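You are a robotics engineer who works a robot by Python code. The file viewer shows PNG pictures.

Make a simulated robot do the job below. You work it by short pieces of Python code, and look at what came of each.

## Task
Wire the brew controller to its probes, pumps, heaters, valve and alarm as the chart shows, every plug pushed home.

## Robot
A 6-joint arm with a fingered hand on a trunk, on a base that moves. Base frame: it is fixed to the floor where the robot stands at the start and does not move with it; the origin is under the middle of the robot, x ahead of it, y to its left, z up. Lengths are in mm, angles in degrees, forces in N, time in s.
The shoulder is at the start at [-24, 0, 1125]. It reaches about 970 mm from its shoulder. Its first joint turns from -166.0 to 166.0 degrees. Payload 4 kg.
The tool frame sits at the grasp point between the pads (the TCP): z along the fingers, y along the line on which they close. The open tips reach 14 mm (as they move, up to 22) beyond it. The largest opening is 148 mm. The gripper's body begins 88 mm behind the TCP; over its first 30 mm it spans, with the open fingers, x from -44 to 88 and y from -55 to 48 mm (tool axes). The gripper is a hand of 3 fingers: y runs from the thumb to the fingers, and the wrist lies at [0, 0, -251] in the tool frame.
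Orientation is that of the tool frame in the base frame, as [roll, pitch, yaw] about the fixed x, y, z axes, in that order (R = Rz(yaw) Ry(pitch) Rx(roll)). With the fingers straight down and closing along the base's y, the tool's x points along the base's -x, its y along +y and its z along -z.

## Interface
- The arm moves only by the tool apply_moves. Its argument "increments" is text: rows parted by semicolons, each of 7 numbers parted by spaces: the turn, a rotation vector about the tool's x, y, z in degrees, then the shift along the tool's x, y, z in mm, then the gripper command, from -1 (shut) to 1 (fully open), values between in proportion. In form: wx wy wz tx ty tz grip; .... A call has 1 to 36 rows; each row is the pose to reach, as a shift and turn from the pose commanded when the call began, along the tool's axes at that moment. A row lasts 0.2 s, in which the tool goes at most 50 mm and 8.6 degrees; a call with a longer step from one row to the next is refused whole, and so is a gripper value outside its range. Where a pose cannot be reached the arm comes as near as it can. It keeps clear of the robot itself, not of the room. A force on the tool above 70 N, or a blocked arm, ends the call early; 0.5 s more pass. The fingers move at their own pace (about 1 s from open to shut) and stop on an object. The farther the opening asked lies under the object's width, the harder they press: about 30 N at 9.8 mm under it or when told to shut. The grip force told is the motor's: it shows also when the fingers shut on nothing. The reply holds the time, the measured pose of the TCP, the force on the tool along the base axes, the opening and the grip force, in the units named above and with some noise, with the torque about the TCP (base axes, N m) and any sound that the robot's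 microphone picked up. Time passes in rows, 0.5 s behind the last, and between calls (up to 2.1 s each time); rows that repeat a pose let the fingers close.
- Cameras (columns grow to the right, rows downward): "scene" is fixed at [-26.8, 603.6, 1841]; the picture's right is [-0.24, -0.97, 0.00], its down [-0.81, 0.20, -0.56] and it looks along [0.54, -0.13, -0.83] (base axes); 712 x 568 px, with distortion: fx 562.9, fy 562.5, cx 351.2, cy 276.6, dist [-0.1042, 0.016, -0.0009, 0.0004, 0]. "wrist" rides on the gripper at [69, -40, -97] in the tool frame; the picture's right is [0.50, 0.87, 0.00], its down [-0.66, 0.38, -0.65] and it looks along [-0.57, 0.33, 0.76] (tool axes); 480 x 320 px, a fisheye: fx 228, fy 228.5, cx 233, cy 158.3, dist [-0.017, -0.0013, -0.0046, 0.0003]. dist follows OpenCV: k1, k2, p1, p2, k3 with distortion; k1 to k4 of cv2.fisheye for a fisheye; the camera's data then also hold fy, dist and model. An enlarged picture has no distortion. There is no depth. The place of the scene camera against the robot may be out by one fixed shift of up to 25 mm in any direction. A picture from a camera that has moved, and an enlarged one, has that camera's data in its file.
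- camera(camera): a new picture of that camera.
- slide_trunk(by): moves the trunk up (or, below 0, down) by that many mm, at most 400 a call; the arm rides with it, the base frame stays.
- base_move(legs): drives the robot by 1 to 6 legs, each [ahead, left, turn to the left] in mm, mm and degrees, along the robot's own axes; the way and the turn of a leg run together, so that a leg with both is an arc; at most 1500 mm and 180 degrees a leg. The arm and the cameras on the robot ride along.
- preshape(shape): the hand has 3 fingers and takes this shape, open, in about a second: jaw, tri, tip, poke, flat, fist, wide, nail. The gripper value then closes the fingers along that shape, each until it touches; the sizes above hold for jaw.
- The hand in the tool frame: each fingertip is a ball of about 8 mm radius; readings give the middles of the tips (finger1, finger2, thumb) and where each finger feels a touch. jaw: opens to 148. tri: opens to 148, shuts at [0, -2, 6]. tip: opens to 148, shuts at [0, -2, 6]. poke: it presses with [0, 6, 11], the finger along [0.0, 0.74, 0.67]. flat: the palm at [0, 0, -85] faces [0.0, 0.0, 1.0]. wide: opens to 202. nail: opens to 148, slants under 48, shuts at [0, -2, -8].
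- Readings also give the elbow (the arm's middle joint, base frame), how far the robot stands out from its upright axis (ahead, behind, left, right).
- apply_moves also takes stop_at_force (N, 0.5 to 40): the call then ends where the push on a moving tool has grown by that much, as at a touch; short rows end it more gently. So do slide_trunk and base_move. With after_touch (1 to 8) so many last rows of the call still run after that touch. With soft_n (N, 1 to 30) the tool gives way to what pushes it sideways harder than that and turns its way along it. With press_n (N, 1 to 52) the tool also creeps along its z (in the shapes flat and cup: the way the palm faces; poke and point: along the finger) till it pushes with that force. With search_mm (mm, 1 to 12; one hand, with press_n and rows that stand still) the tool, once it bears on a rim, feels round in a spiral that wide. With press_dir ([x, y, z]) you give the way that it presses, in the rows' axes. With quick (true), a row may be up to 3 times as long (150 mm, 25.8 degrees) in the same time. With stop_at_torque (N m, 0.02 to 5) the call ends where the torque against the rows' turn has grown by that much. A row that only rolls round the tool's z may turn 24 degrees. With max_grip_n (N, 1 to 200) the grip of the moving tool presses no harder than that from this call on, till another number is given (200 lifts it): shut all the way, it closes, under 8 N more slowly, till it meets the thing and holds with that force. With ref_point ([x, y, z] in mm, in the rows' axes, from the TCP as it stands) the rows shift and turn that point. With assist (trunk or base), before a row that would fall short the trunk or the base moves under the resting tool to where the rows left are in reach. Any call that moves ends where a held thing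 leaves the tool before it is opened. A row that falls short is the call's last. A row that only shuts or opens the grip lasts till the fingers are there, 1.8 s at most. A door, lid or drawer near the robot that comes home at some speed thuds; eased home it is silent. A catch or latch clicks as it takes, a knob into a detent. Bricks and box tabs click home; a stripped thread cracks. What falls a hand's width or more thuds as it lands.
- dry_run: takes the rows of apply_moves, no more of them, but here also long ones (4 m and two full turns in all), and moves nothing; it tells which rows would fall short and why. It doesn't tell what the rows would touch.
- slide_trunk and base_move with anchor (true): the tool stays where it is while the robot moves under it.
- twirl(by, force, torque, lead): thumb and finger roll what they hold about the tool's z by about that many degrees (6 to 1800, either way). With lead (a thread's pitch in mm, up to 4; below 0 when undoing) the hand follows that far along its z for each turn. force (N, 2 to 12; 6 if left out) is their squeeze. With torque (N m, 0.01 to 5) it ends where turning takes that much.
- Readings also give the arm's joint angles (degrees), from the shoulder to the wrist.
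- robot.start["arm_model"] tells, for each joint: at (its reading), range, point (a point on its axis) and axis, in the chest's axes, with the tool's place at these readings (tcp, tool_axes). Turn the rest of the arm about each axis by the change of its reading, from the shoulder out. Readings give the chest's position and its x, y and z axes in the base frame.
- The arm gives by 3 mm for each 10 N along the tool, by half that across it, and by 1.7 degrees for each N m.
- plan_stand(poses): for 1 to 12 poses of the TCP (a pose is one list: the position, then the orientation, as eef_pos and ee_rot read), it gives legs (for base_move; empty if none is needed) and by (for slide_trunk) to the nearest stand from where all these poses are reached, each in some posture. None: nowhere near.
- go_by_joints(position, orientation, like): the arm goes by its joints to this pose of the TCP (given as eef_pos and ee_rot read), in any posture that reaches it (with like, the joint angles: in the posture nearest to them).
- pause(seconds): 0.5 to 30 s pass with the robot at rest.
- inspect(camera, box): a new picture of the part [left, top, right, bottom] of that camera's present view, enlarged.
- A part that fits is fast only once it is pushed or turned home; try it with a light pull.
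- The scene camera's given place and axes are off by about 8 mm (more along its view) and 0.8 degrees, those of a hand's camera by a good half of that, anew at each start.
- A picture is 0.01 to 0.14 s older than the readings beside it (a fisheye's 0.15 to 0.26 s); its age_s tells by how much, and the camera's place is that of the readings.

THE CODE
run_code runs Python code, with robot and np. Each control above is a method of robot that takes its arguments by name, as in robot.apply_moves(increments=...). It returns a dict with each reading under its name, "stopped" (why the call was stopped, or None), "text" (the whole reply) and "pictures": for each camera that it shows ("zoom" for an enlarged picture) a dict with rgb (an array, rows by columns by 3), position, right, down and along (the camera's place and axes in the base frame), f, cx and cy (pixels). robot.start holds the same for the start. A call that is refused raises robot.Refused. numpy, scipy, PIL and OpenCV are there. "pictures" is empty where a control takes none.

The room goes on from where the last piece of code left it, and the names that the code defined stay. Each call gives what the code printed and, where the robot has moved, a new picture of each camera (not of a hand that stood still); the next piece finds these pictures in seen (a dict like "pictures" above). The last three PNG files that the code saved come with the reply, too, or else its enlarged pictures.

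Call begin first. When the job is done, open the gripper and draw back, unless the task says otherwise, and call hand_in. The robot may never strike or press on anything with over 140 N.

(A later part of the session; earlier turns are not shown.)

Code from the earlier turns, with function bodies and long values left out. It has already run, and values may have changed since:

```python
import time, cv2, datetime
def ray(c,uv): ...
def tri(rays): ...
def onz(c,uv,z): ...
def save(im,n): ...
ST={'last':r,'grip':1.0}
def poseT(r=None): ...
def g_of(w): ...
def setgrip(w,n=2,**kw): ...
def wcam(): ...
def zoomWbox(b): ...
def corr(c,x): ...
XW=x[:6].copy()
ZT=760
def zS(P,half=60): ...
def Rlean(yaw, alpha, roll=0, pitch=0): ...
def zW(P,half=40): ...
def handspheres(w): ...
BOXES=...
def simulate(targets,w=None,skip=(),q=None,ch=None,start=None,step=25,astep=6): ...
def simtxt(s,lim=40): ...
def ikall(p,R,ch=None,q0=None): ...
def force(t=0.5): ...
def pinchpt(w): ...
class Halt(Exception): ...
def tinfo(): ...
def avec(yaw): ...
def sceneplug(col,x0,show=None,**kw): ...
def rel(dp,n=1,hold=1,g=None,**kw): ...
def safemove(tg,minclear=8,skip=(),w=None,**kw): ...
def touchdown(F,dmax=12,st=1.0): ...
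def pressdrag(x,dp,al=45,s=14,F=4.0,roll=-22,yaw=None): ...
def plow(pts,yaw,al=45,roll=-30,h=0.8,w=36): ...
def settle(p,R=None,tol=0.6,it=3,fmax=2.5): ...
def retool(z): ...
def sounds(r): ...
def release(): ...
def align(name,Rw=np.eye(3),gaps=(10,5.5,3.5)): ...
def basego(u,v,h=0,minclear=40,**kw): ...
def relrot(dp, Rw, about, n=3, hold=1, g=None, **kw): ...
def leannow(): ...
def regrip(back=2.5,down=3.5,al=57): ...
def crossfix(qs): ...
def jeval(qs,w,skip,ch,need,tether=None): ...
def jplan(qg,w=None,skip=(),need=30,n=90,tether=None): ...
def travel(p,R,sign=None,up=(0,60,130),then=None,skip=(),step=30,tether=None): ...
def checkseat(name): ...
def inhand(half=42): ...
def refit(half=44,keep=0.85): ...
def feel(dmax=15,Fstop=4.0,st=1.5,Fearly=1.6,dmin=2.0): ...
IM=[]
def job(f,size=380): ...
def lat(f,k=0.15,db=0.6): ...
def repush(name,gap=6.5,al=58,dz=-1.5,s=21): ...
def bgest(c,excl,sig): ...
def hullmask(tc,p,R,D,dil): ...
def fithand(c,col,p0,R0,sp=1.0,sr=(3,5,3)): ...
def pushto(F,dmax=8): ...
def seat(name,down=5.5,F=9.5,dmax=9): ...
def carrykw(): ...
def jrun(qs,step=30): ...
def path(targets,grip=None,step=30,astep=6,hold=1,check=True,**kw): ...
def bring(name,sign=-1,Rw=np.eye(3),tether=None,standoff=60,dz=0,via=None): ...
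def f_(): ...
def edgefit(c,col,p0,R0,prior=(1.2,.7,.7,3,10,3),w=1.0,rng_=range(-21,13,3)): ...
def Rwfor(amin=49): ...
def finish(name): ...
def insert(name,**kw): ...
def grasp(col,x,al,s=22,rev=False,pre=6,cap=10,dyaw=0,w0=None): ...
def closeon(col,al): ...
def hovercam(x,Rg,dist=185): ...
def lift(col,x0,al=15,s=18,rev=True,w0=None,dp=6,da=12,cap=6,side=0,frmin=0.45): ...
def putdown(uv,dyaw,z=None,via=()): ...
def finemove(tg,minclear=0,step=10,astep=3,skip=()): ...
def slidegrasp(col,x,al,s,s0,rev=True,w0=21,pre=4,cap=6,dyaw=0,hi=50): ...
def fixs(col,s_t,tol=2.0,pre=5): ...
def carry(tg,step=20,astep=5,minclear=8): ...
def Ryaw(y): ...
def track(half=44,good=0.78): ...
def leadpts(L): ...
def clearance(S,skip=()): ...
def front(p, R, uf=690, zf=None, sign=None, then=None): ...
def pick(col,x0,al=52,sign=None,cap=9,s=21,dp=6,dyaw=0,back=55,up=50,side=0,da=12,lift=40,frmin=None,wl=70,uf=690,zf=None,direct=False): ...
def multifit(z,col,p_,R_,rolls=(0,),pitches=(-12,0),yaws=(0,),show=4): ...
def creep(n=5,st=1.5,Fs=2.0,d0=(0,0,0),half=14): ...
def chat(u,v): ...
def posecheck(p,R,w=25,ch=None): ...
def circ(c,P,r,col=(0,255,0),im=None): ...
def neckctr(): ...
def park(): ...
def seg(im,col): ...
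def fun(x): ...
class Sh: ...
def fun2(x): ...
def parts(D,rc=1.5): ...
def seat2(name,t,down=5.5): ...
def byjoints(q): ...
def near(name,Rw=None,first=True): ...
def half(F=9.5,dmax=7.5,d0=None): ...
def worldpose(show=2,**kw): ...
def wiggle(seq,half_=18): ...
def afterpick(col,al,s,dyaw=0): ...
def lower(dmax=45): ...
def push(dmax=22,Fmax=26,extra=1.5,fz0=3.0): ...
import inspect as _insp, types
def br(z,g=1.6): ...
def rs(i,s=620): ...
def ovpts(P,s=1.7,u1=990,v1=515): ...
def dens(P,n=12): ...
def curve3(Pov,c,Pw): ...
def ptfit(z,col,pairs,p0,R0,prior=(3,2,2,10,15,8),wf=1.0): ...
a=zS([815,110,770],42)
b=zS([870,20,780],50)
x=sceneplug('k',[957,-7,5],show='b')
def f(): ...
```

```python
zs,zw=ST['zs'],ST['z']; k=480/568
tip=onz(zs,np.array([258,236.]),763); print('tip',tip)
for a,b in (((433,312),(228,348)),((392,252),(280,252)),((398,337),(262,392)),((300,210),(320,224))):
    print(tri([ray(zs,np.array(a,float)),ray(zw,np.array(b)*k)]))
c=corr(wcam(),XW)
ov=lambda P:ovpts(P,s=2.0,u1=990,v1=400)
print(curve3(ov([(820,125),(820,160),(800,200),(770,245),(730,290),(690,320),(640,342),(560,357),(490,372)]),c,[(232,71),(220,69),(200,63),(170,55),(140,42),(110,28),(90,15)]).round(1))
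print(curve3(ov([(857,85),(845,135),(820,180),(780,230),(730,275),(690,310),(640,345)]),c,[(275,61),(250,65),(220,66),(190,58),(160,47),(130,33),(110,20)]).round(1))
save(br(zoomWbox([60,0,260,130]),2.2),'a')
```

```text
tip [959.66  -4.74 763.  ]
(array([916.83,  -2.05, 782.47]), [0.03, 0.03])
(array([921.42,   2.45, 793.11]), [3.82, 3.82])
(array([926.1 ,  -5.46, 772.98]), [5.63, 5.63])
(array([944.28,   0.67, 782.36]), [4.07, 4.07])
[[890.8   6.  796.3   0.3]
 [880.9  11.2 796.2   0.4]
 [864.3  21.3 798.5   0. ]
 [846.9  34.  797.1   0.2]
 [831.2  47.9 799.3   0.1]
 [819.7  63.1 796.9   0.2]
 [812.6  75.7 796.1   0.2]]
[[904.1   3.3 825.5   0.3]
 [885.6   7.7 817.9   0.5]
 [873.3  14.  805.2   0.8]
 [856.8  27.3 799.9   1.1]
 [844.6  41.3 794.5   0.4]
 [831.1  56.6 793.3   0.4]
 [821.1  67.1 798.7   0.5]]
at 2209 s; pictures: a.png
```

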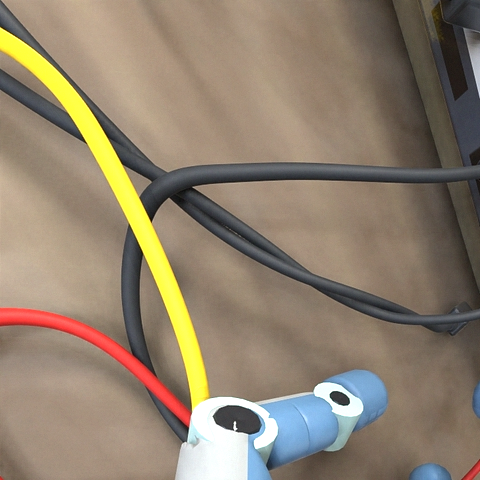

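```python
print(BOXES)
LH=leadpts([(909,3,829),(895,5,824),(885,8,818),(873,14,807),(857,27,800),(845,41,797),(831,57,795)]); LJ=leadpts([(909,-46,829),(880,-50,822),(850,-58,805),(820,-62,785)]); LG=leadpts([(909,50,829),(880,55,822),(850,60,810),(830,60,803),(805,50,790)])
out=[]
for P in ((925,-2.7,779),(920,-2.3,781)):
 for yaw in (0,10,20,30):
  for al in (45,52,58):
    for roll in (0,10,20,28):
        Rg=Rlean(yaw,al,roll); pg=np.array(P)-Rg@pinchpt(24); H=handspheres(24); S=np.c_[H[:,:3]@Rg.T+pg,H[:,3]]; cl=clearance(S)
        dl=[(np.linalg.norm(S[:,None,:3]-L[None],axis=2)-S[:,3:4]-2).min() for L in (LH,LJ,LG)]
        out.append((min(cl['table']+2,cl['pH'],cl['pJ'],cl['ctrl']+3,dl[0]+4,dl[1]+4),P[0],yaw,al,roll,[round(float(cl[k])) for k in ('table','ctrl','pH','pJ')],np.round(dl)))
out.sort(key=lambda t:-t[0])
for o in out[:14]: print(o)
```

```text
{'table': ([480, -940, 600], [1040, 515, 760]), 'board': ([987, -265, 760], [1010, 515, 1300]), 'ctrl': ([949, -125, 805], [990, 370, 887]), 'mods': ([949, -247, 943], [990, 492, 1022]), 'modcab': ([958, -230, 1020], [990, 475, 1050]), 'rack': ([700, -850, 760], [828, -375, 795]), 'tray': ([850, -890, 760], [1015, -335, 830]), 'airl': ([940, -890, 760], [1015, -630, 880])}
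(np.float64(2.5872111151070136), 925, 0, 58, 20, [4, 0, 3, 3], array([ 1., -0., 14.]))
(np.float64(1.2237810967533829), 920, 0, 58, 20, [6, 5, 1, 4], array([ 3., -2., 12.]))
(np.float64(0.18746130015024498), 925, 10, 58, 20, [4, -1, 1, 3], array([-4., -1., 22.]))
(np.float64(-0.0009309195492246403), 920, 30, 52, 28, [4, -2, 0, 1], array([-2.,  6., 41.]))
(np.float64(-0.24673397793469576), 925, 10, 52, 20, [4, -3, 0, 4], array([-3., -2., 21.]))
(np.float64(-0.37459783096233057), 920, 0, 52, 20, [6, 3, 1, 4], array([ 5., -4., 12.]))
(np.float64(-0.5179391922262839), 920, 0, 45, 20, [7, 0, 1, 4], array([ 5., -5., 12.]))
(np.float64(-1.2664575975537646), 920, 10, 52, 20, [6, 2, 0, 5], array([-3., -5., 21.]))
(np.float64(-1.29683514941979), 920, 10, 58, 20, [6, 4, 0, 4], array([-5., -5., 21.]))
(np.float64(-1.4663630176786082), 920, 10, 45, 20, [7, -2, -1, 6], array([-3., -1., 21.]))
(np.float64(-2.0111710481378475), 925, 0, 52, 20, [4, -2, 2, 3], array([ 5., -6., 13.]))
(np.float64(-2.135854485810853), 925, 30, 58, 20, [4, -2, -2, 4], array([-2., -3., 41.]))
(np.float64(-2.6012803834528153), 920, 10, 45, 28, [4, -2, 4, -3], array([-6.,  2., 26.]))
(np.float64(-2.7572279615191704), 920, 30, 58, 28, [1, 1, 1, -3], array([-2.,  0., 41.]))
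at 2209 s; pictures: none, as the robot has not moved
```

```python
def f():
    p,R=poseT(); safemove([(np.array([810,-25,880.]),R)])
    Rg=Rlean(-70,25); setgrip(70)
    travel(np.array([790,135,880.]),Rg,then=[(np.array([806,122,795.]),Rg)]); force()
    ST['c']=corr(wcam(),XW); ST['z']=zW([808,105,785],75)
job(f)
save(cv2.resize(br(ST['z'],2.0),(960,960),interpolation=cv2.INTER_CUBIC),'a')
```

```text
t 2214.8 T-pos [790.3  133.81 880.2 ] F [-0.15 -0.26 -0.08] w 69.9 gf 0.0 stop None J [-20.6, 50.8, 0.0, 70.7, 145.9, -56.6, -8.6]
at 2215 s; pictures: scene, wrist, a.png
```

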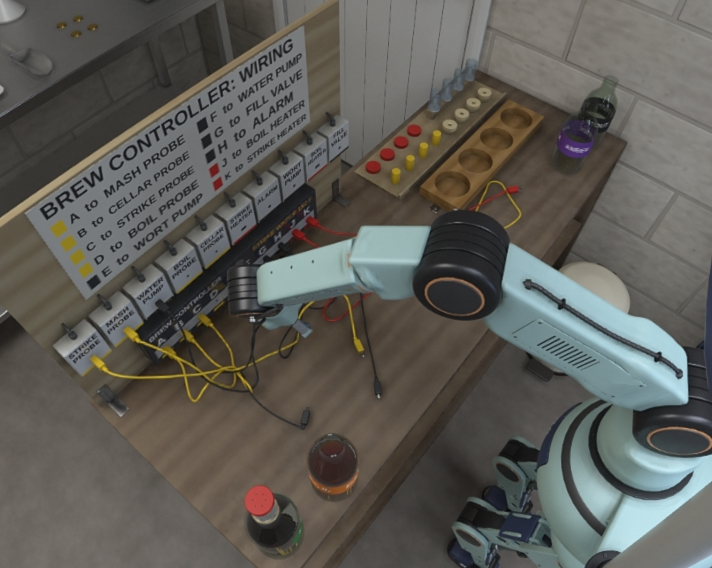

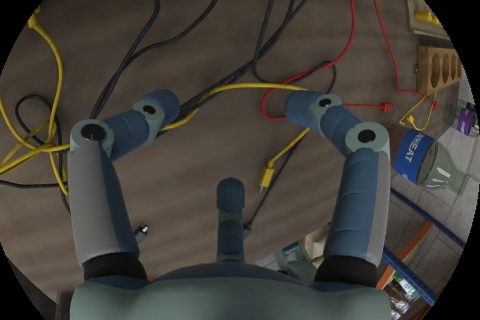

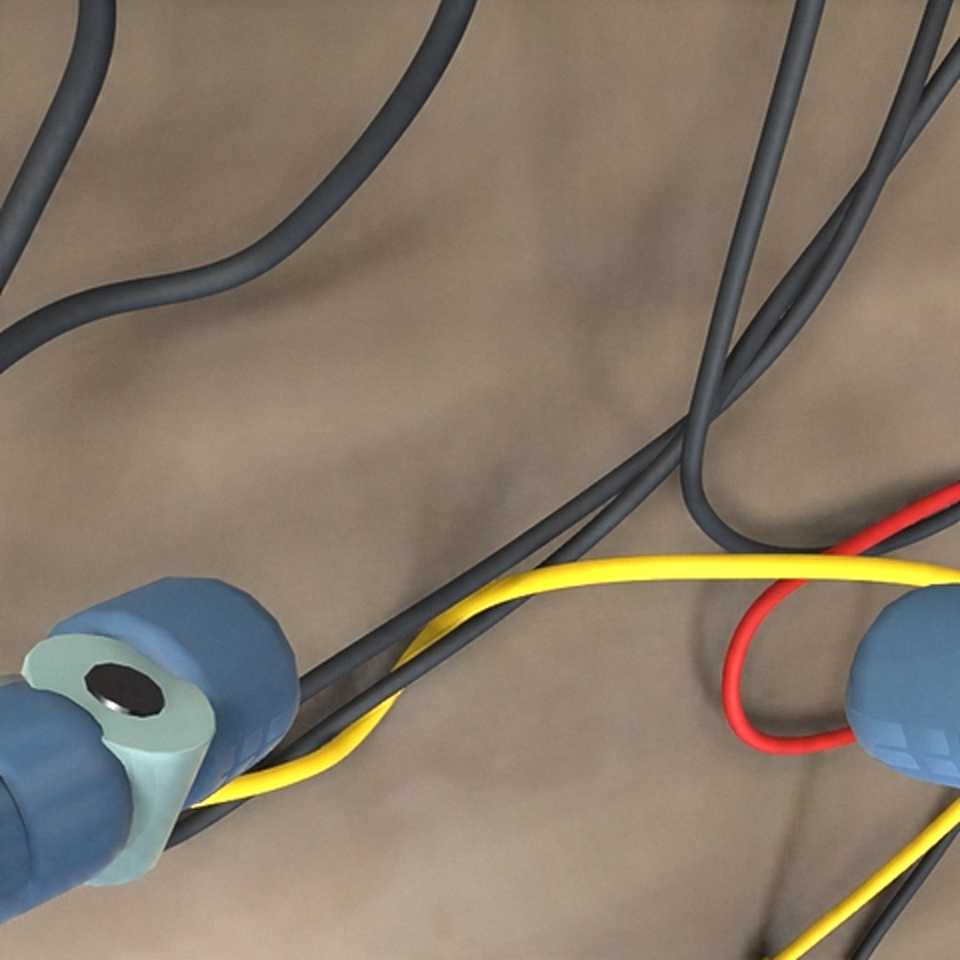

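```python
def f():
    p,R=poseT(); safemove([(np.array([765,185,870.]),R)]); setgrip(100); force()
    ST['c']=corr(wcam(),XW); ST['z']=zW([795,145,778],70)
job(f)
save(cv2.resize(br(ST['z'],2.0),(960,960),interpolation=cv2.INTER_CUBIC),'a')
```

```text
t 2217.1 T-pos [765.42 185.71 869.3 ] F [-0.2   0.5  -0.11] w 97.3 gf 0.0 stop None J [-25.7, 51.7, 0.0, 71.5, 146.1, -57.5, -3.6]
at 2217 s; pictures: scene, wrist, a.png
```

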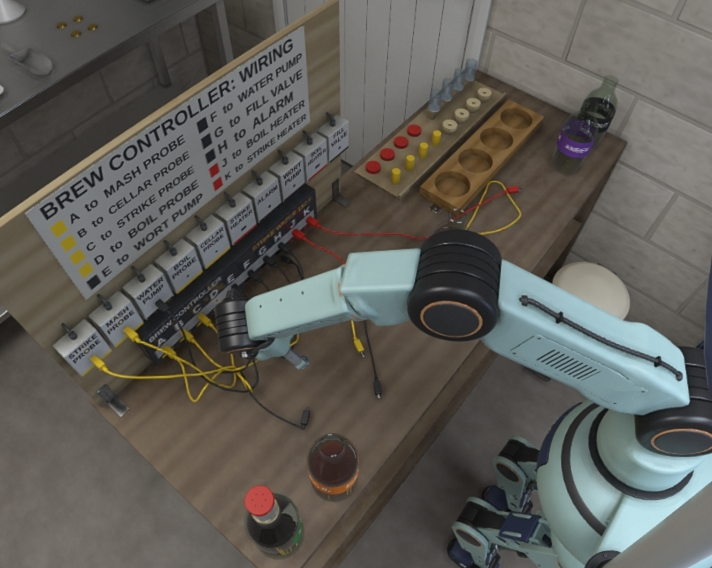

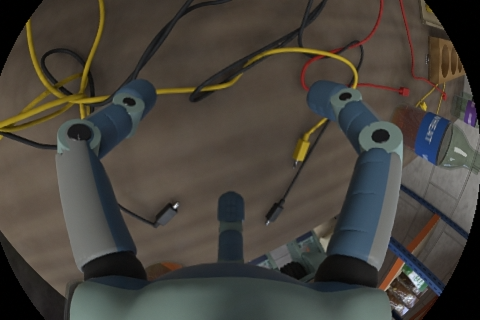

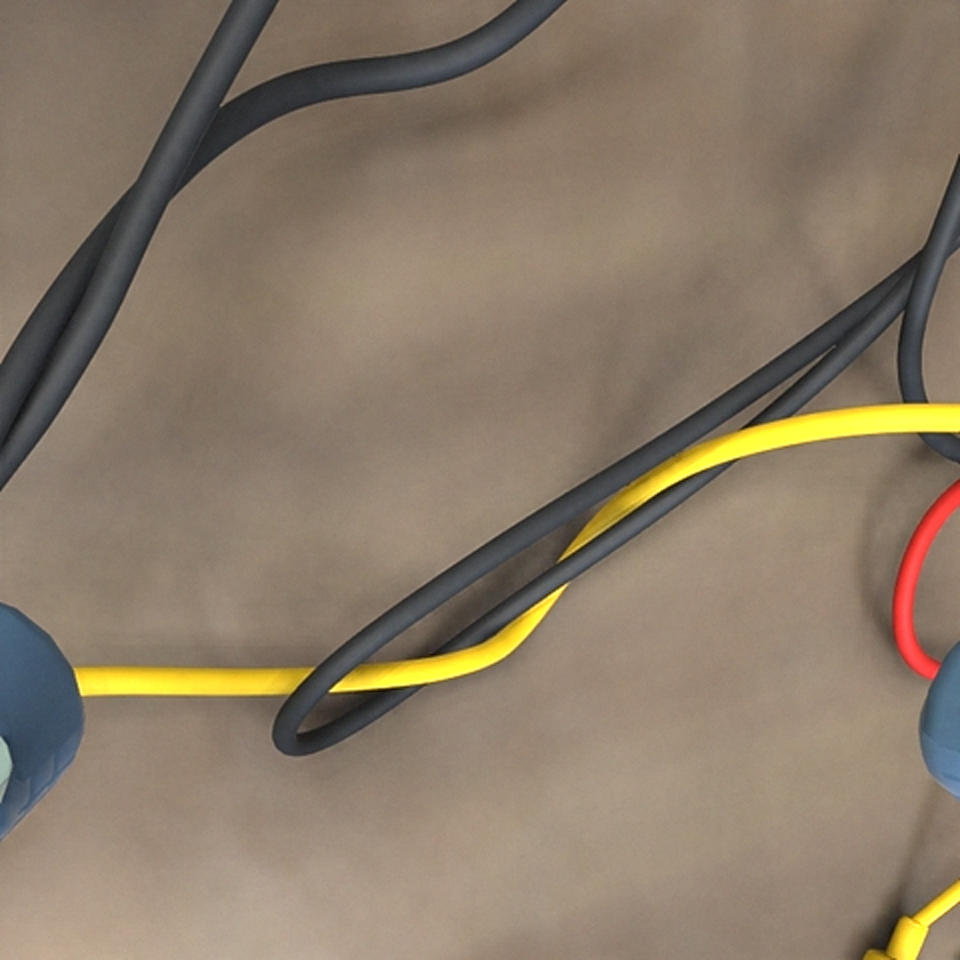

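```python
zw=ST['z']
print(curve3(ov([(690,315),(640,338),(600,350),(520,362),(470,378),(440,405),(433,428)]),zw,np.array([(870,298),(760,385),(640,462),(540,522),(440,590),(360,650),(290,718)])/2).round(1))
print(curve3(ov([(690,320),(640,345),(590,375),(545,398),(500,425),(455,438)]),zw,np.array([(830,368),(660,505),(560,570),(470,638),(370,712),(310,744)])/2).round(1))
print(curve3(ov([(760,348),(690,338),(620,350),(580,380),(550,408),(522,420),(480,404),(420,382),(350,355)]),zw,np.array([(900,417),(760,438),(650,490),(540,610),(490,655),(380,675),(200,682),(100,682)])/2).round(1))
```

```text
[[819.6  71.6 785.2   0.8]
 [810.6  94.1 784.8   0.2]
 [804.  118.4 787.1   1.3]
 [799.4 139.3 791.    1.2]
 [793.8 159.4 793.4   0. ]
 [788.3 174.5 793.1   0.5]
 [775.6 184.2 769.3   0. ]]
[[810.8  82.6 788.1   0.1]
 [795.6 112.2 779.6   0.6]
 [788.2 130.  772.5   0.4]
 [779.4 147.2 764.3   0.8]
 [771.9 169.  766.3   0.3]
 [769.6 178.2 770.8   8.2]]
[[802.7  79.4 803.    0.9]
 [803.4 100.  792.6   0.6]
 [797.6 111.5 774.4   0.1]
 [781.6 133.8 768.3   0.3]
 [778.  147.4 775.7   0.1]
 [782.  170.5 784.8   0.8]
 [789.6 199.6 790.4   0.6]
 [794.  214.2 792.6   1.4]]
at 2217 s; pictures: none, as the robot has not moved
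```

```python
def cordgrab(P,yaw,al=35,w=22,cap=10):
    Rg=Rlean(yaw,al); pg=np.array(P,float)-Rg@pinchpt(w); setgrip(w,3,max_grip_n=cap)
    safemove([(pg+[0,0,35],Rg)],step=20); settle(pg+[0,0,14],Rg); IM.append(br(inhand(50),1.9))
    rel([0,0,-14],n=3,hold=3); IM.append(br(inhand(50),1.9))
    d=Rg@(pinchpt(w)-pinchpt(2)); rel(d*0.5,g=g_of(w/2),hold=2); rel(d*0.5,g=-1,hold=4); tinfo(); IM.append(br(inhand(50),1.9))
def f(): cordgrab([799.5,138,790],-76)
job(f,500)
```

```text
z 796.7 F [-0.19  0.05 -0.04] tipz [794.  788.  789.2] r [4.9 7.4 5.8] w 0.0 gf 10.2 []
t 2226.6 T-pos [800.62 139.29 796.7 ] F [-0.19  0.05 -0.04] w 0.0 gf 10.2 stop None J [-23.3, 66.4, 0.0, 56.7, 137.8, -63.8, 3.7]
at 2227 s; pictures: scene, wrist, a.png
```

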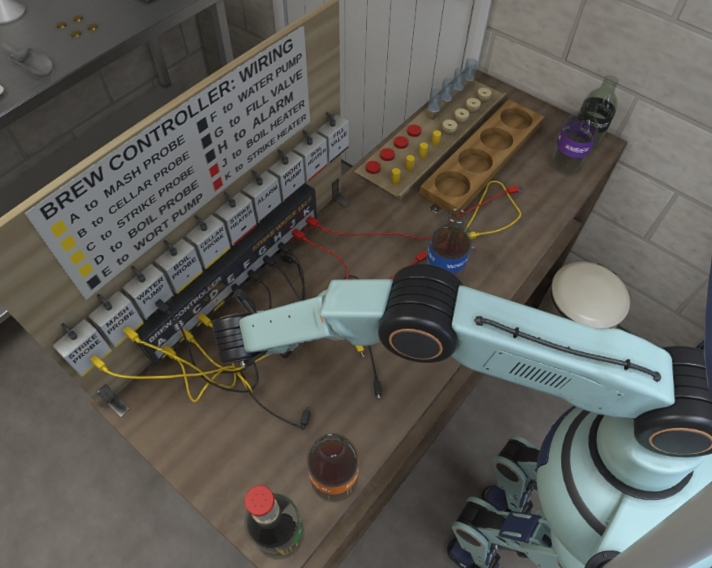

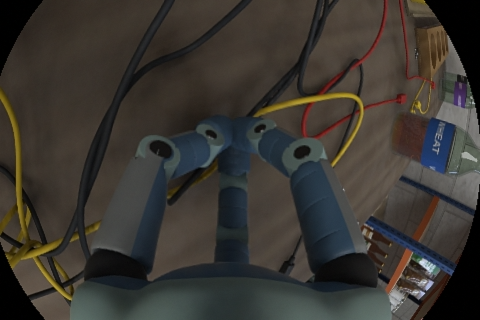

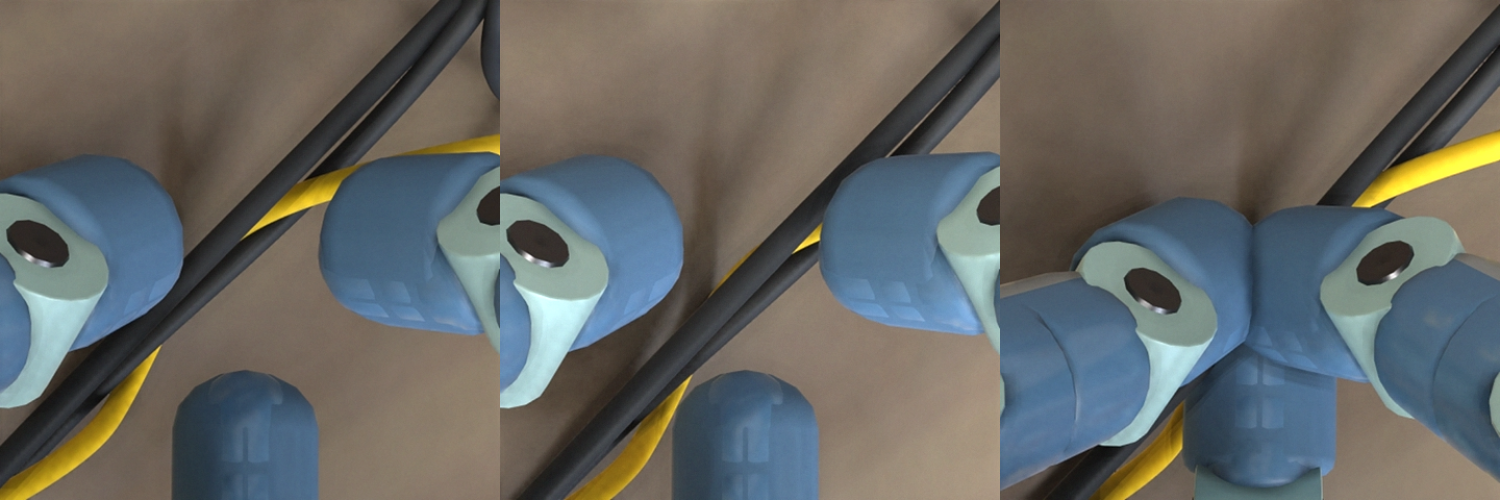

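```python
def f():
    setgrip(24); rel([0,0,40],n=3); setgrip(70)
    Rg=Rlean(-46,5); safemove([(np.array([790,150,850.]),Rg)],step=20,astep=7); force(); ST['z1']=zW([799,138,788],45)
    safemove([(np.array([762,140,850.]),Rg)],step=20); force(); ST['z2']=zW([799,138,788],45)
job(f)
save(np.hstack([cv2.resize(br(ST[k],2.0),(720,720),interpolation=cv2.INTER_CUBIC) for k in ('z1','z2')]),'a')
```

```text
HALT refused q [-14.  51.   0.  70. 164. -49. -54.] err 37.2 jump 10 marg 0 clear {}
t 2229.9 T-pos [800.16 137.37 837.8 ] F [0.07 0.08 0.15] w 70.3 gf 0.1 stop None J [-23.4, 61.6, 0.0, 59.5, 138.4, -65.3, 2.4]
Traceback (most recent call last):
  File "code258", line 6, in <module>
    save(np.hstack([cv2.resize(br(ST[k],2.0),(720,720),interpolation=cv2.INTER_CUBIC) for k in ('z1','z2')]),'a')
                                  ~~^^^
KeyError: 'z2'
at 2230 s; pictures: scene, wrist
```

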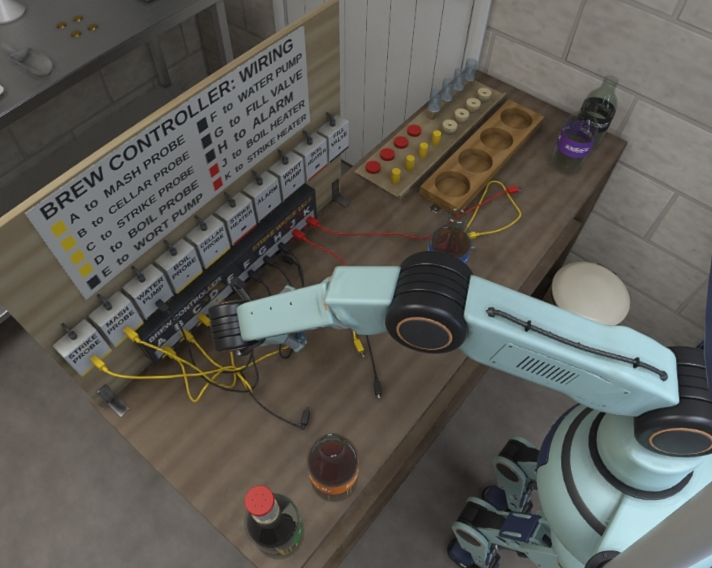

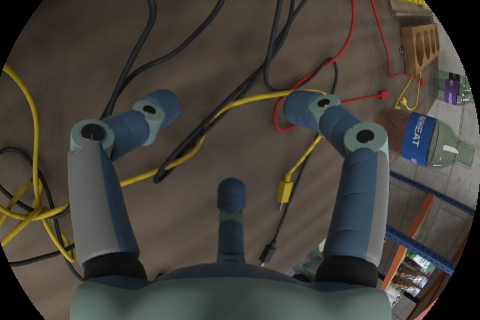

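```python
def f():
    p,R=poseT(); safemove([(np.array([770,90,940.]),R)],step=25)
    basego(190,110)
    Rg=Rlean(-46,5)
    print(posecheck(np.array([799,138,792.]),Rg),posecheck(np.array([770,260,810.]),Rg))
    travel(np.array([790,150,850.]),Rg,sign=1,then=[(np.array([799,138,792.]),Rg),(np.array([770,260,810.]),Rg)]); force(); ST['z1']=zW([799,138,788],45)
    safemove([(np.array([762,140,850.]),Rg)],step=20); force(); ST['z2']=zW([799,138,788],45)
job(f)
save(np.hstack([cv2.resize(br(ST[k],2.0),(720,720),interpolation=cv2.INTER_CUBIC) for k in ('z1','z2')]),'a')
```

```text
base [184.48 110.56   0.  ] None
[([-4, 56, 0, 72, -7, 42, 115], {})] [([-15, 53, 0, 75, -10, 43, 128], {'Lwater': 23})]
t 2248.3 T-pos [761.33 138.48 849.  ] F [-0.13 -0.27  0.14] w 70.3 gf 0.0 stop None J [-3.9, 44.5, 0.0, 84.6, -6.7, 40.4, 115.7]
at 2248 s; pictures: scene, wrist, a.png
```

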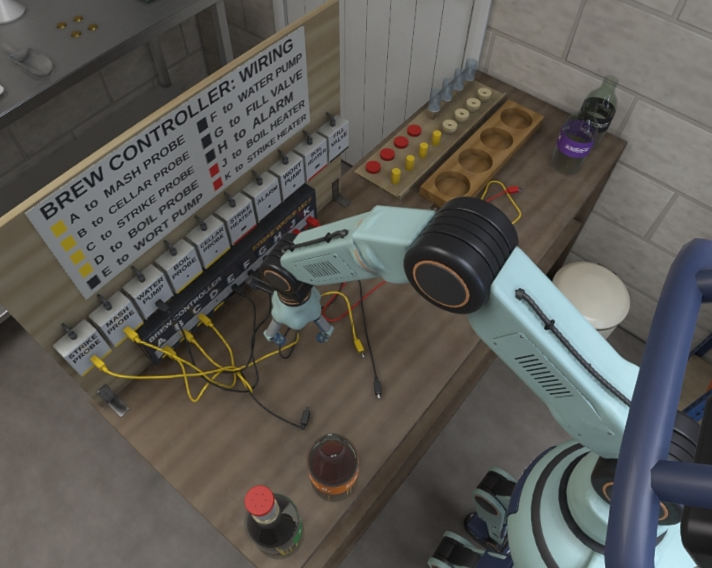

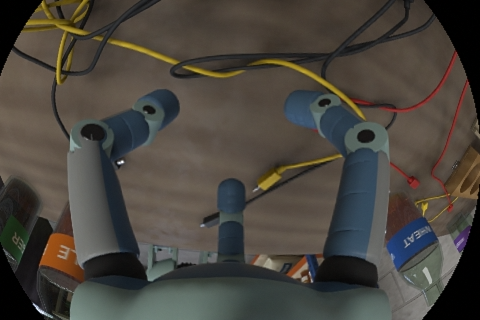

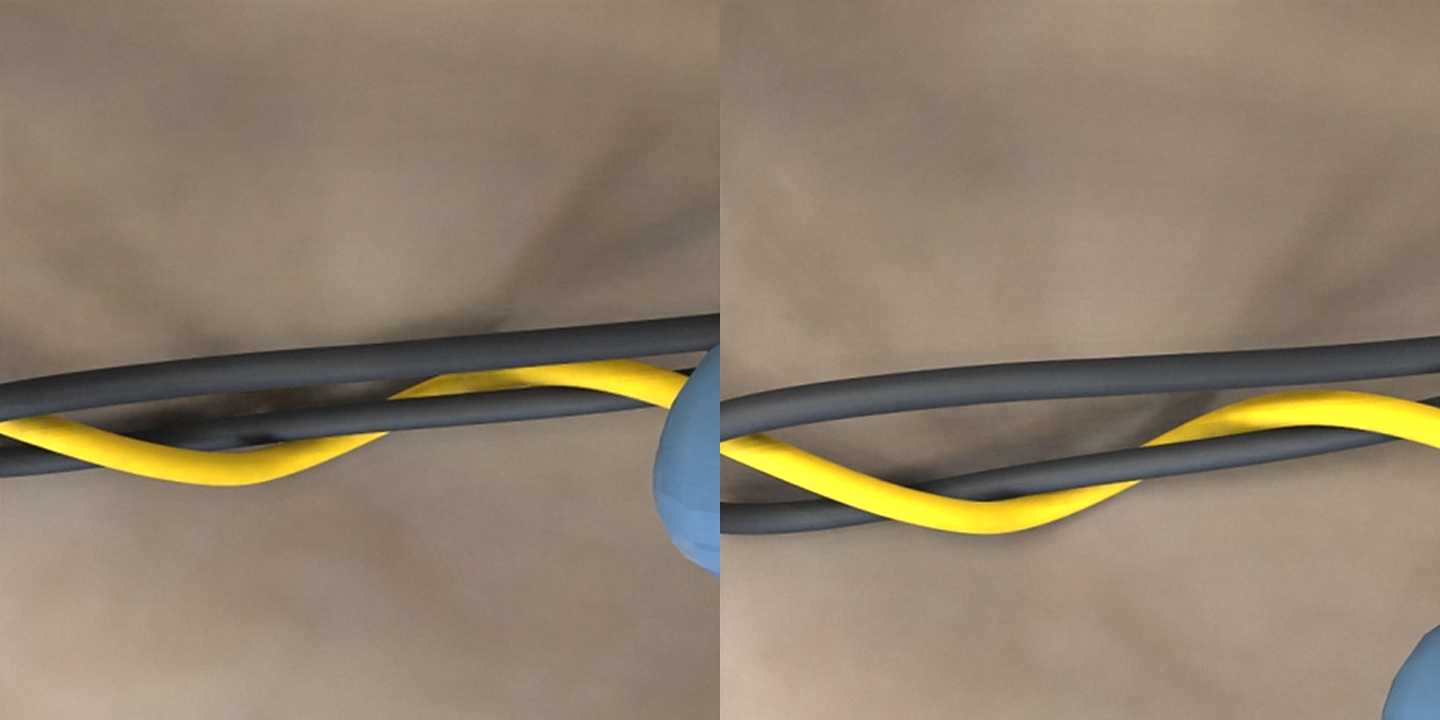

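```python
def curve2(c1,P1,c2,P2):
    Pd=dens(P2,20); R2=[ray(c2,q) for q in Pd]; out=[]
    for uv in P1:
        o,d=ray(c1,np.array(uv,float)); d=d/np.linalg.norm(d); best=None
        for o2,e in R2:
            t=np.linalg.lstsq(np.c_[d,-e],o2-o,rcond=None)[0]; a=o+t[0]*d; b=o2+t[1]*e; dd=np.linalg.norm(a-b)
            if best is None or dd<best[0]: best=(dd,(a+b)/2)
        out.append(np.r_[best[1],best[0]])
    return np.array(out)
k=480/720
print(curve2(ST['z1'],np.array([(60,392),(200,375),(360,361),(520,347),(660,335)])*k,ST['z2'],np.array([(0,421),(80,404),(200,390),(360,378),(520,369),(720,355)])*k).round(1))
print(curve2(ST['z1'],np.array([(60,457),(220,432),(360,417),(520,403)])*k,ST['z2'],np.array([(0,518),(100,516),(280,482),(400,466),(520,451),(640,431),(720,410)])*k).round(1))
print(curve2(ST['z1'],np.array([(60,440),(150,461),(240,469),(340,446),(450,384),(560,374)])*k,ST['z2'],np.array([(0,447),(100,480),(180,506),(270,518),(350,507),(400,484),(500,423),(590,406),(680,417)])*k).round(1))
```

```text
[[791.  169.6 787.8   0.2]
 [796.1 154.7 786.8   0.4]
 [801.1 137.7 785.4   0.1]
 [805.8 119.8 782.3   0.2]
 [810.3 103.6 780.2   0.1]]
[[770.1 166.7 758.1   0.2]
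 [778.4 147.  758.5   0.1]
 [786.1 130.8 762.7   0.3]
 [794.1 112.  766.5   0.3]]
[[781.6 168.2 778.9   0. ]
 [779.3 156.8 774.3   0. ]
 [778.8 145.1 769.6   0.1]
 [779.5 130.7 757.1   0.1]
 [788.8 117.  750.3   0.2]
 [800.7 110.7 772.6   0.1]]
at 2248 s; pictures: none, as the robot has not moved
```

```python
def f():
    Rg=Rlean(-46,5); setgrip(20,3,max_grip_n=10); pg=np.array([802,138,784.5])-Rg@[0,0,6]
    safemove([(pg+[0,0,35],Rg)],step=20); settle(pg+[0,0,16],Rg); IM.append(br(inhand(50),1.9))
    rel([0,0,-16],n=3,hold=3); IM.append(br(inhand(50),1.9)); tinfo()
    setgrip(10,2); setgrip(0,3); tinfo(); IM.append(br(inhand(50),1.9))
    rel([0,0,22],n=3,hold=3); tinfo(); IM.append(br(inhand(100),1.9))
job(f,450)
```

```text
z 789.1 F [ 0.1  -0.05 -0.02] tipz [784.6 782.5 782.3] r [17.1 18.  17.6] w 20.2 gf 0.0 []
   z 789.1 F [-0.08  0.07  0.2 ] tipz [781.5 782.  783.1] r [6.9 8.3 4. ] w 0.0 gf 9.7 []
   z 811.6 F [ 0.27  0.2  -0.31] tipz [804.  804.5 805.6] r [6.9 8.3 4. ] w 0.0 gf 9.8 []
t 2258.2 T-pos [801.37 137.97 811.6 ] F [ 0.27  0.2  -0.31] w 0.0 gf 9.8 stop None J [-3.8, 53.9, 0.0, 71.9, -7.2, 43.7, 115.1]
at 2258 s; pictures: scene, wrist, a.png
```

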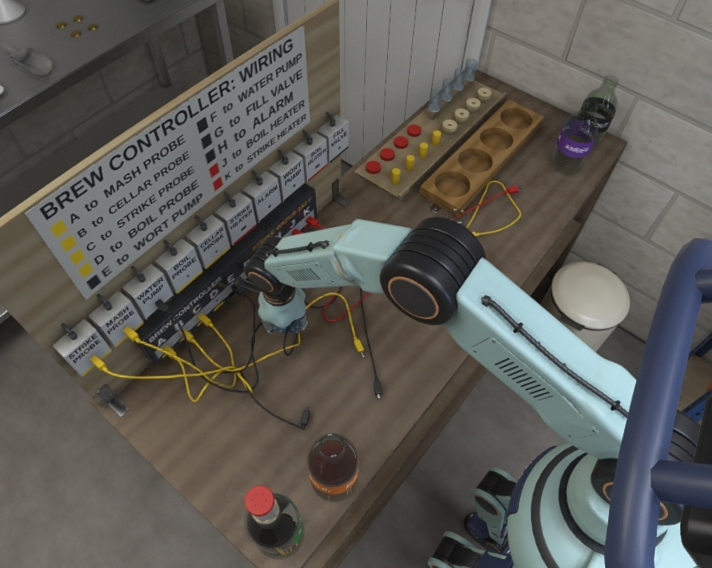

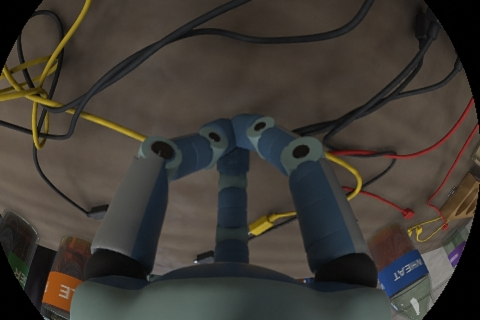

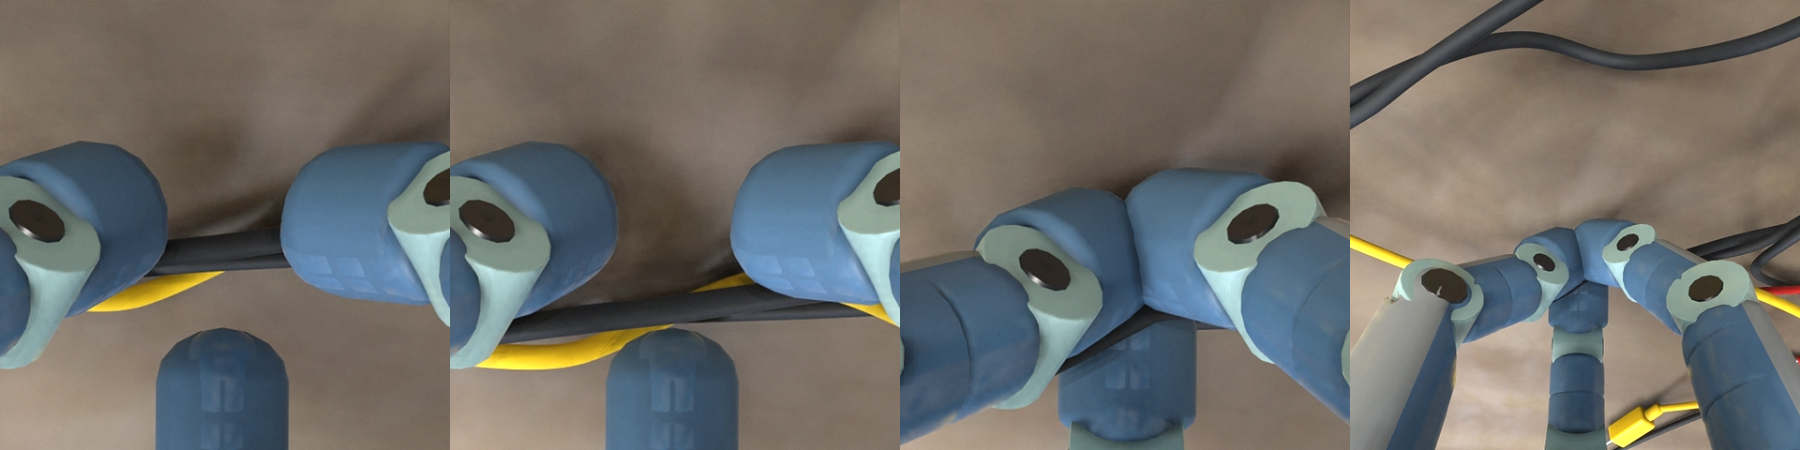

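```python
def pull(to,F=3.0,st=8):
    p,R=poseT(); d=np.array(to,float)-p; s=simulate([(p+d,R)]); 
    bad={k:round(float(v)) for k,v in s['clear'].items() if v<5}
    if bad or s['err']>3: raise Halt('refused '+simtxt(s))
    n=max(2,min(33,int(np.linalg.norm(d)/st)+1)); r=rel(d,n=n,hold=2,stop_at_force=F); print('pull',poseT()[0].round(0),r['stopped'],force().round(1))
def f():
    pull([783,205,820]); IM.append(br(inhand(100),1.9)); IM.append(br(zS([880,30,780],50),1.9))
job(f,600)
```

```text
pull [783. 203. 821.] None [ 0.4 -0.5 -0.7]
t 2262.1 T-pos [783.6  203.05 820.5 ] F [ 0.42 -0.49 -0.68] w 0.0 gf 10.4 stop None J [-10.0, 52.0, 0.0, 74.7, -8.9, 43.5, 122.5]
at 2262 s; pictures: scene, wrist, a.png
```

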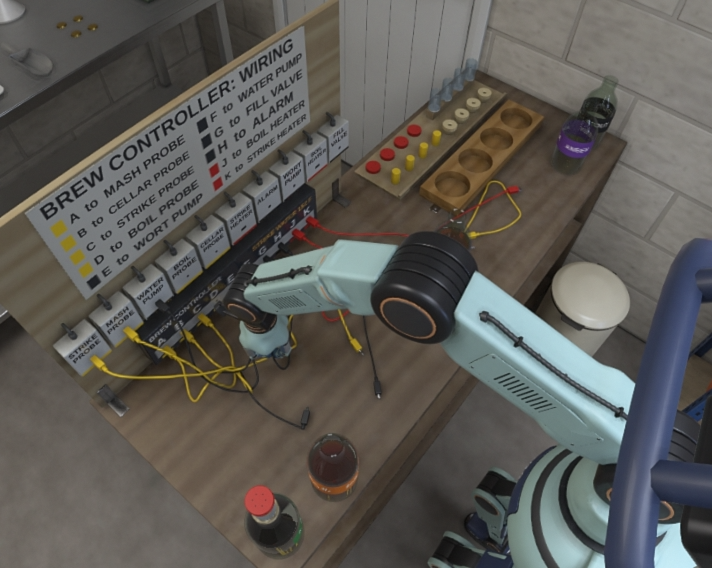

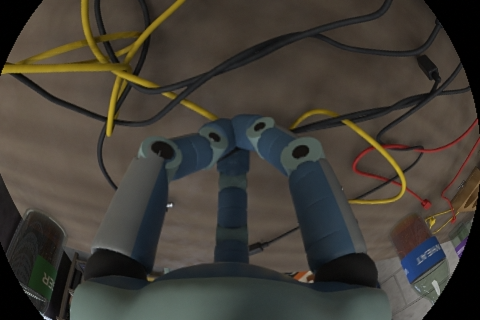

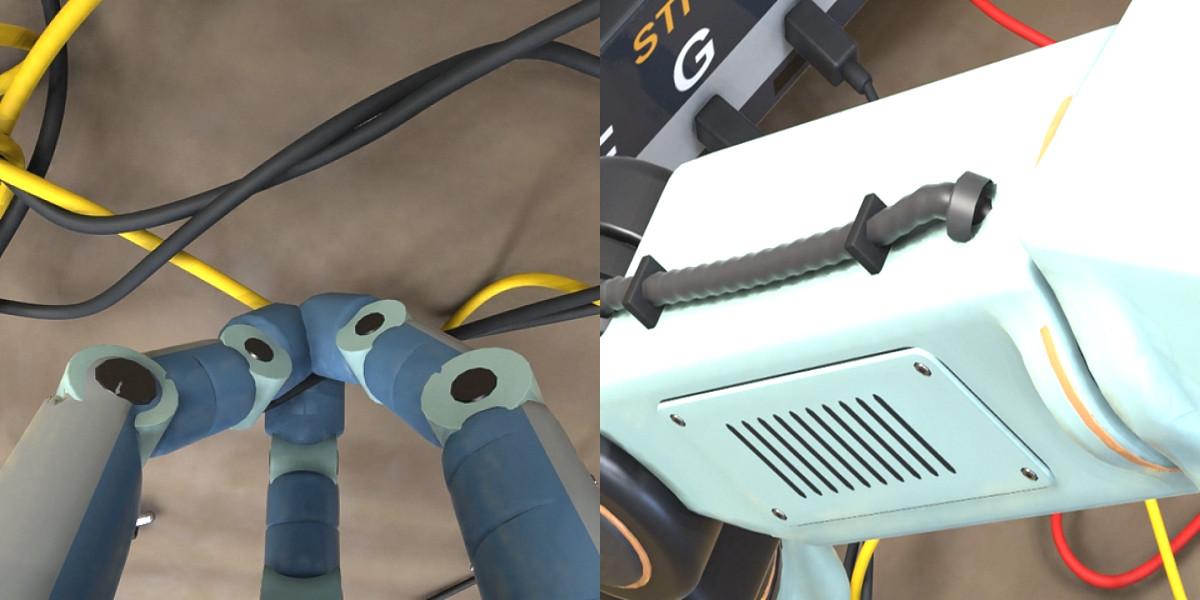

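```python
def f():
    IM.append(br(zoomWbox([300,20,480,200]),1.9))
    pull([765,245,822]); IM.append(br(zoomWbox([290,20,470,200]),1.9)); IM.append(br(zS([830,70,780],60),1.9))
job(f,600)
```

```text
pull [765. 246. 823.] None [ 1.  -0.8 -0.3]
t 2265.0 T-pos [765.01 245.54 823.1 ] F [ 0.98 -0.84 -0.26] w 0.0 gf 9.8 stop None J [-14.2, 50.5, 0.0, 77.6, -10.1, 42.6, 127.6]
at 2265 s; pictures: scene, wrist, a.png
```

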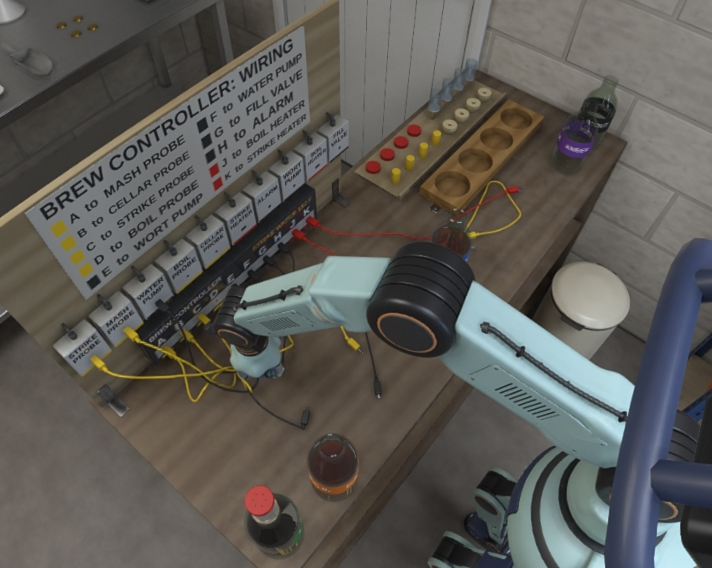

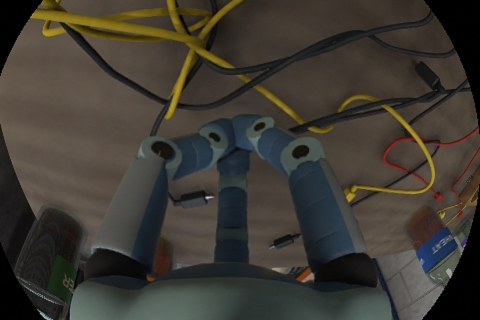

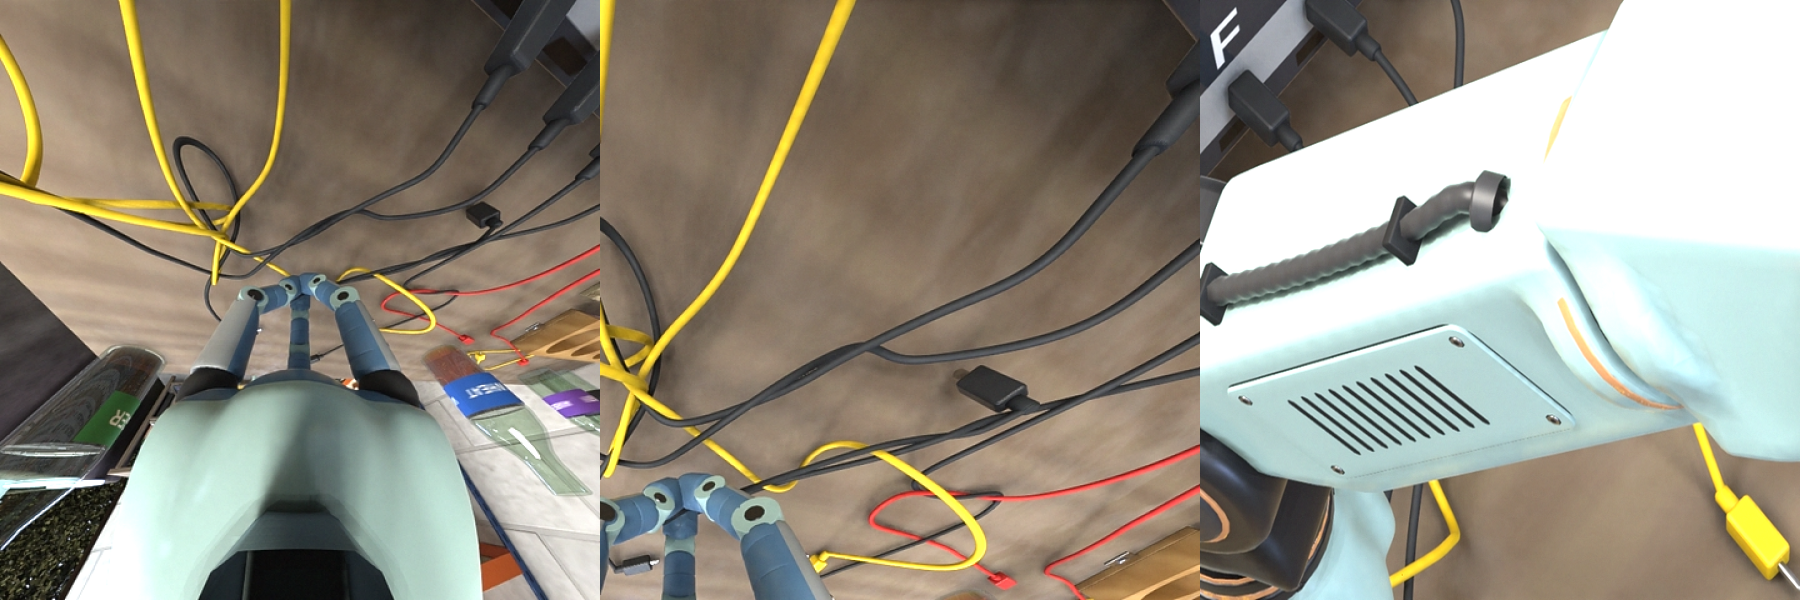

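```python
a=corr(zoomWbox([395,55,465,125]),XW); b=corr(zoomWbox([300,70,420,190]),XW)
save(np.hstack([rs(br(a,2.0),700),rs(br(b,2.0),700)]),'a')
```

```text
at 2268 s; pictures: a.png
```

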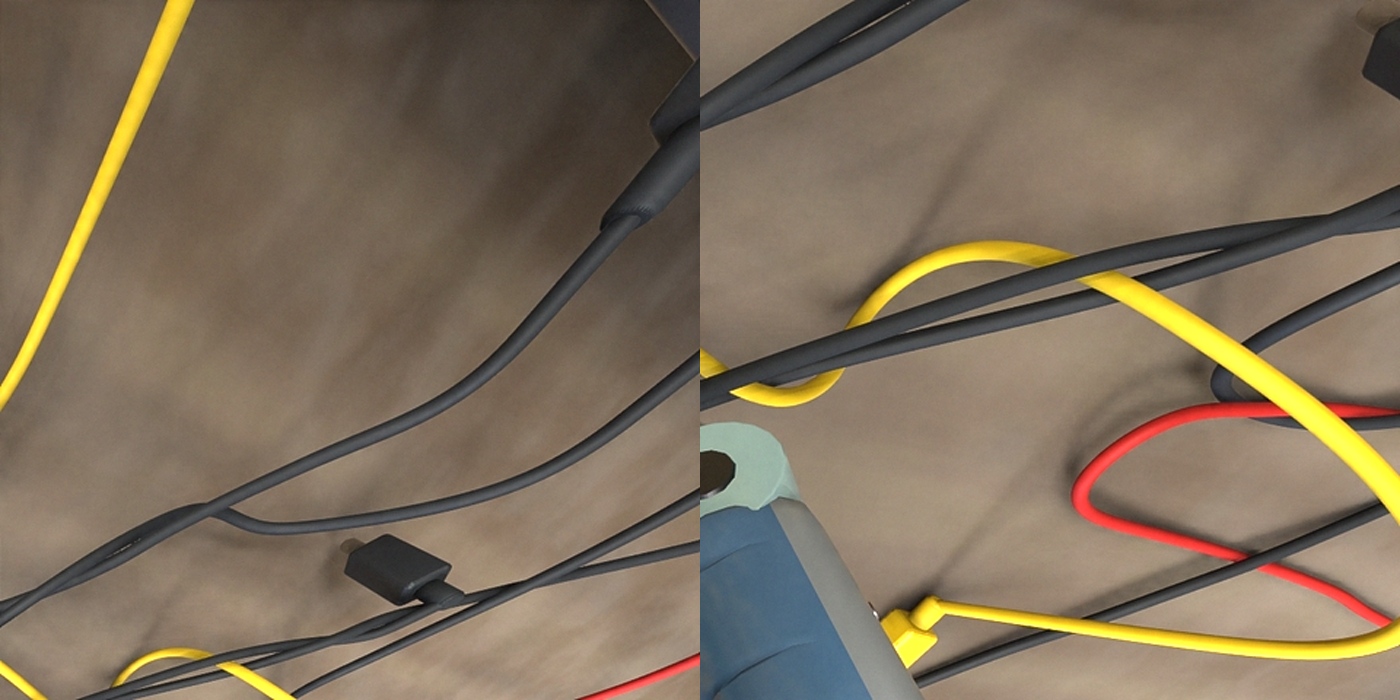

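```python
def f():
    pull([748,275,828],F=2.5); IM.append(br(corr(zoomWbox([340,60,440,160]),XW),2.0)); tinfo()
job(f,700)
```

```text
pull [756. 263. 826.] stopped in row 4: the force on the tool changed by as much as was asked; the commanded pose now lies on the row's line, as far along as the tool got [ 0.8 -1.5  0. ]
   z 825.5 F [ 0.83 -1.48  0.04] tipz [818.8 818.4 819.5] r [5.7 6.5 4. ] w 0.0 gf 9.6 []
t 2272.3 T-pos [756.51 263.29 825.5 ] F [ 0.83 -1.48  0.04] w 0.0 gf 9.6 stop None J [-16.0, 49.8, 0.0, 79.0, -10.7, 42.3, 129.9]
at 2272 s; pictures: scene, wrist, a.png
```

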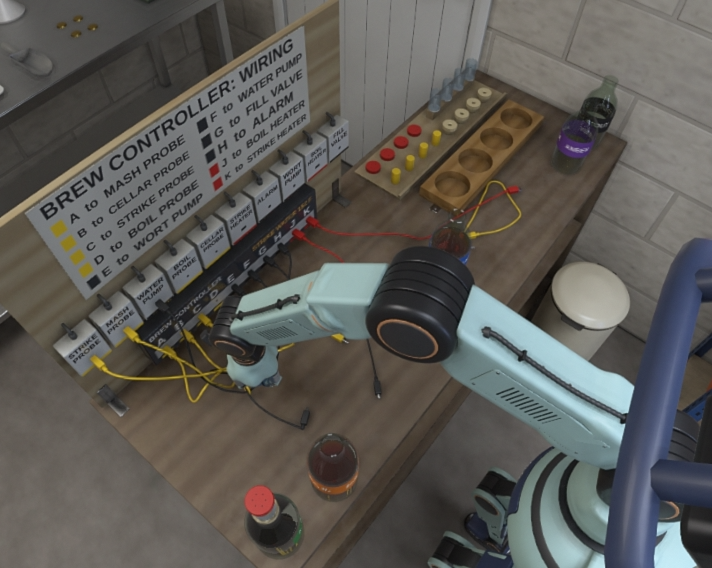

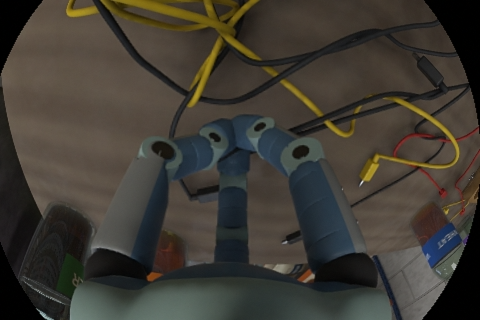

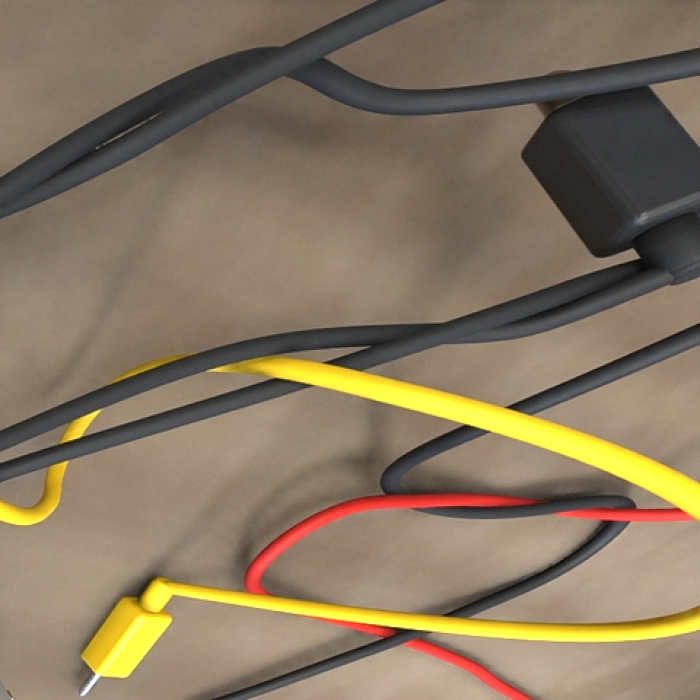

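```python
def f():
    p,R=poseT(); safemove([(np.array([748,245,800.]),R)],step=10,minclear=5); setgrip(22,3); rel([0,0,40],n=3); setgrip(60); force()
    IM.append(br(inhand(110),1.9))
    safemove([(np.array([790,95,880.]),R)],step=25); force(); ST['z1']=zW([840,75,785],60)
    safemove([(np.array([750,75,890.]),R)],step=25); force(); ST['z2']=zW([840,75,785],50)
job(f)
save(np.hstack([cv2.resize(br(ST[k],2.0),(720,720),interpolation=cv2.INTER_CUBIC) for k in ('z1','z2')]),'b')
```

```text
t 2285.6 T-pos [749.6   75.06 890.5 ] F [ 0.21  0.22 -0.04] w 59.8 gf 0.1 stop None J [2.2, 39.0, 0.0, 87.8, -5.6, 42.2, 108.1]
at 2286 s; pictures: scene, wrist, a.png, b.png
```

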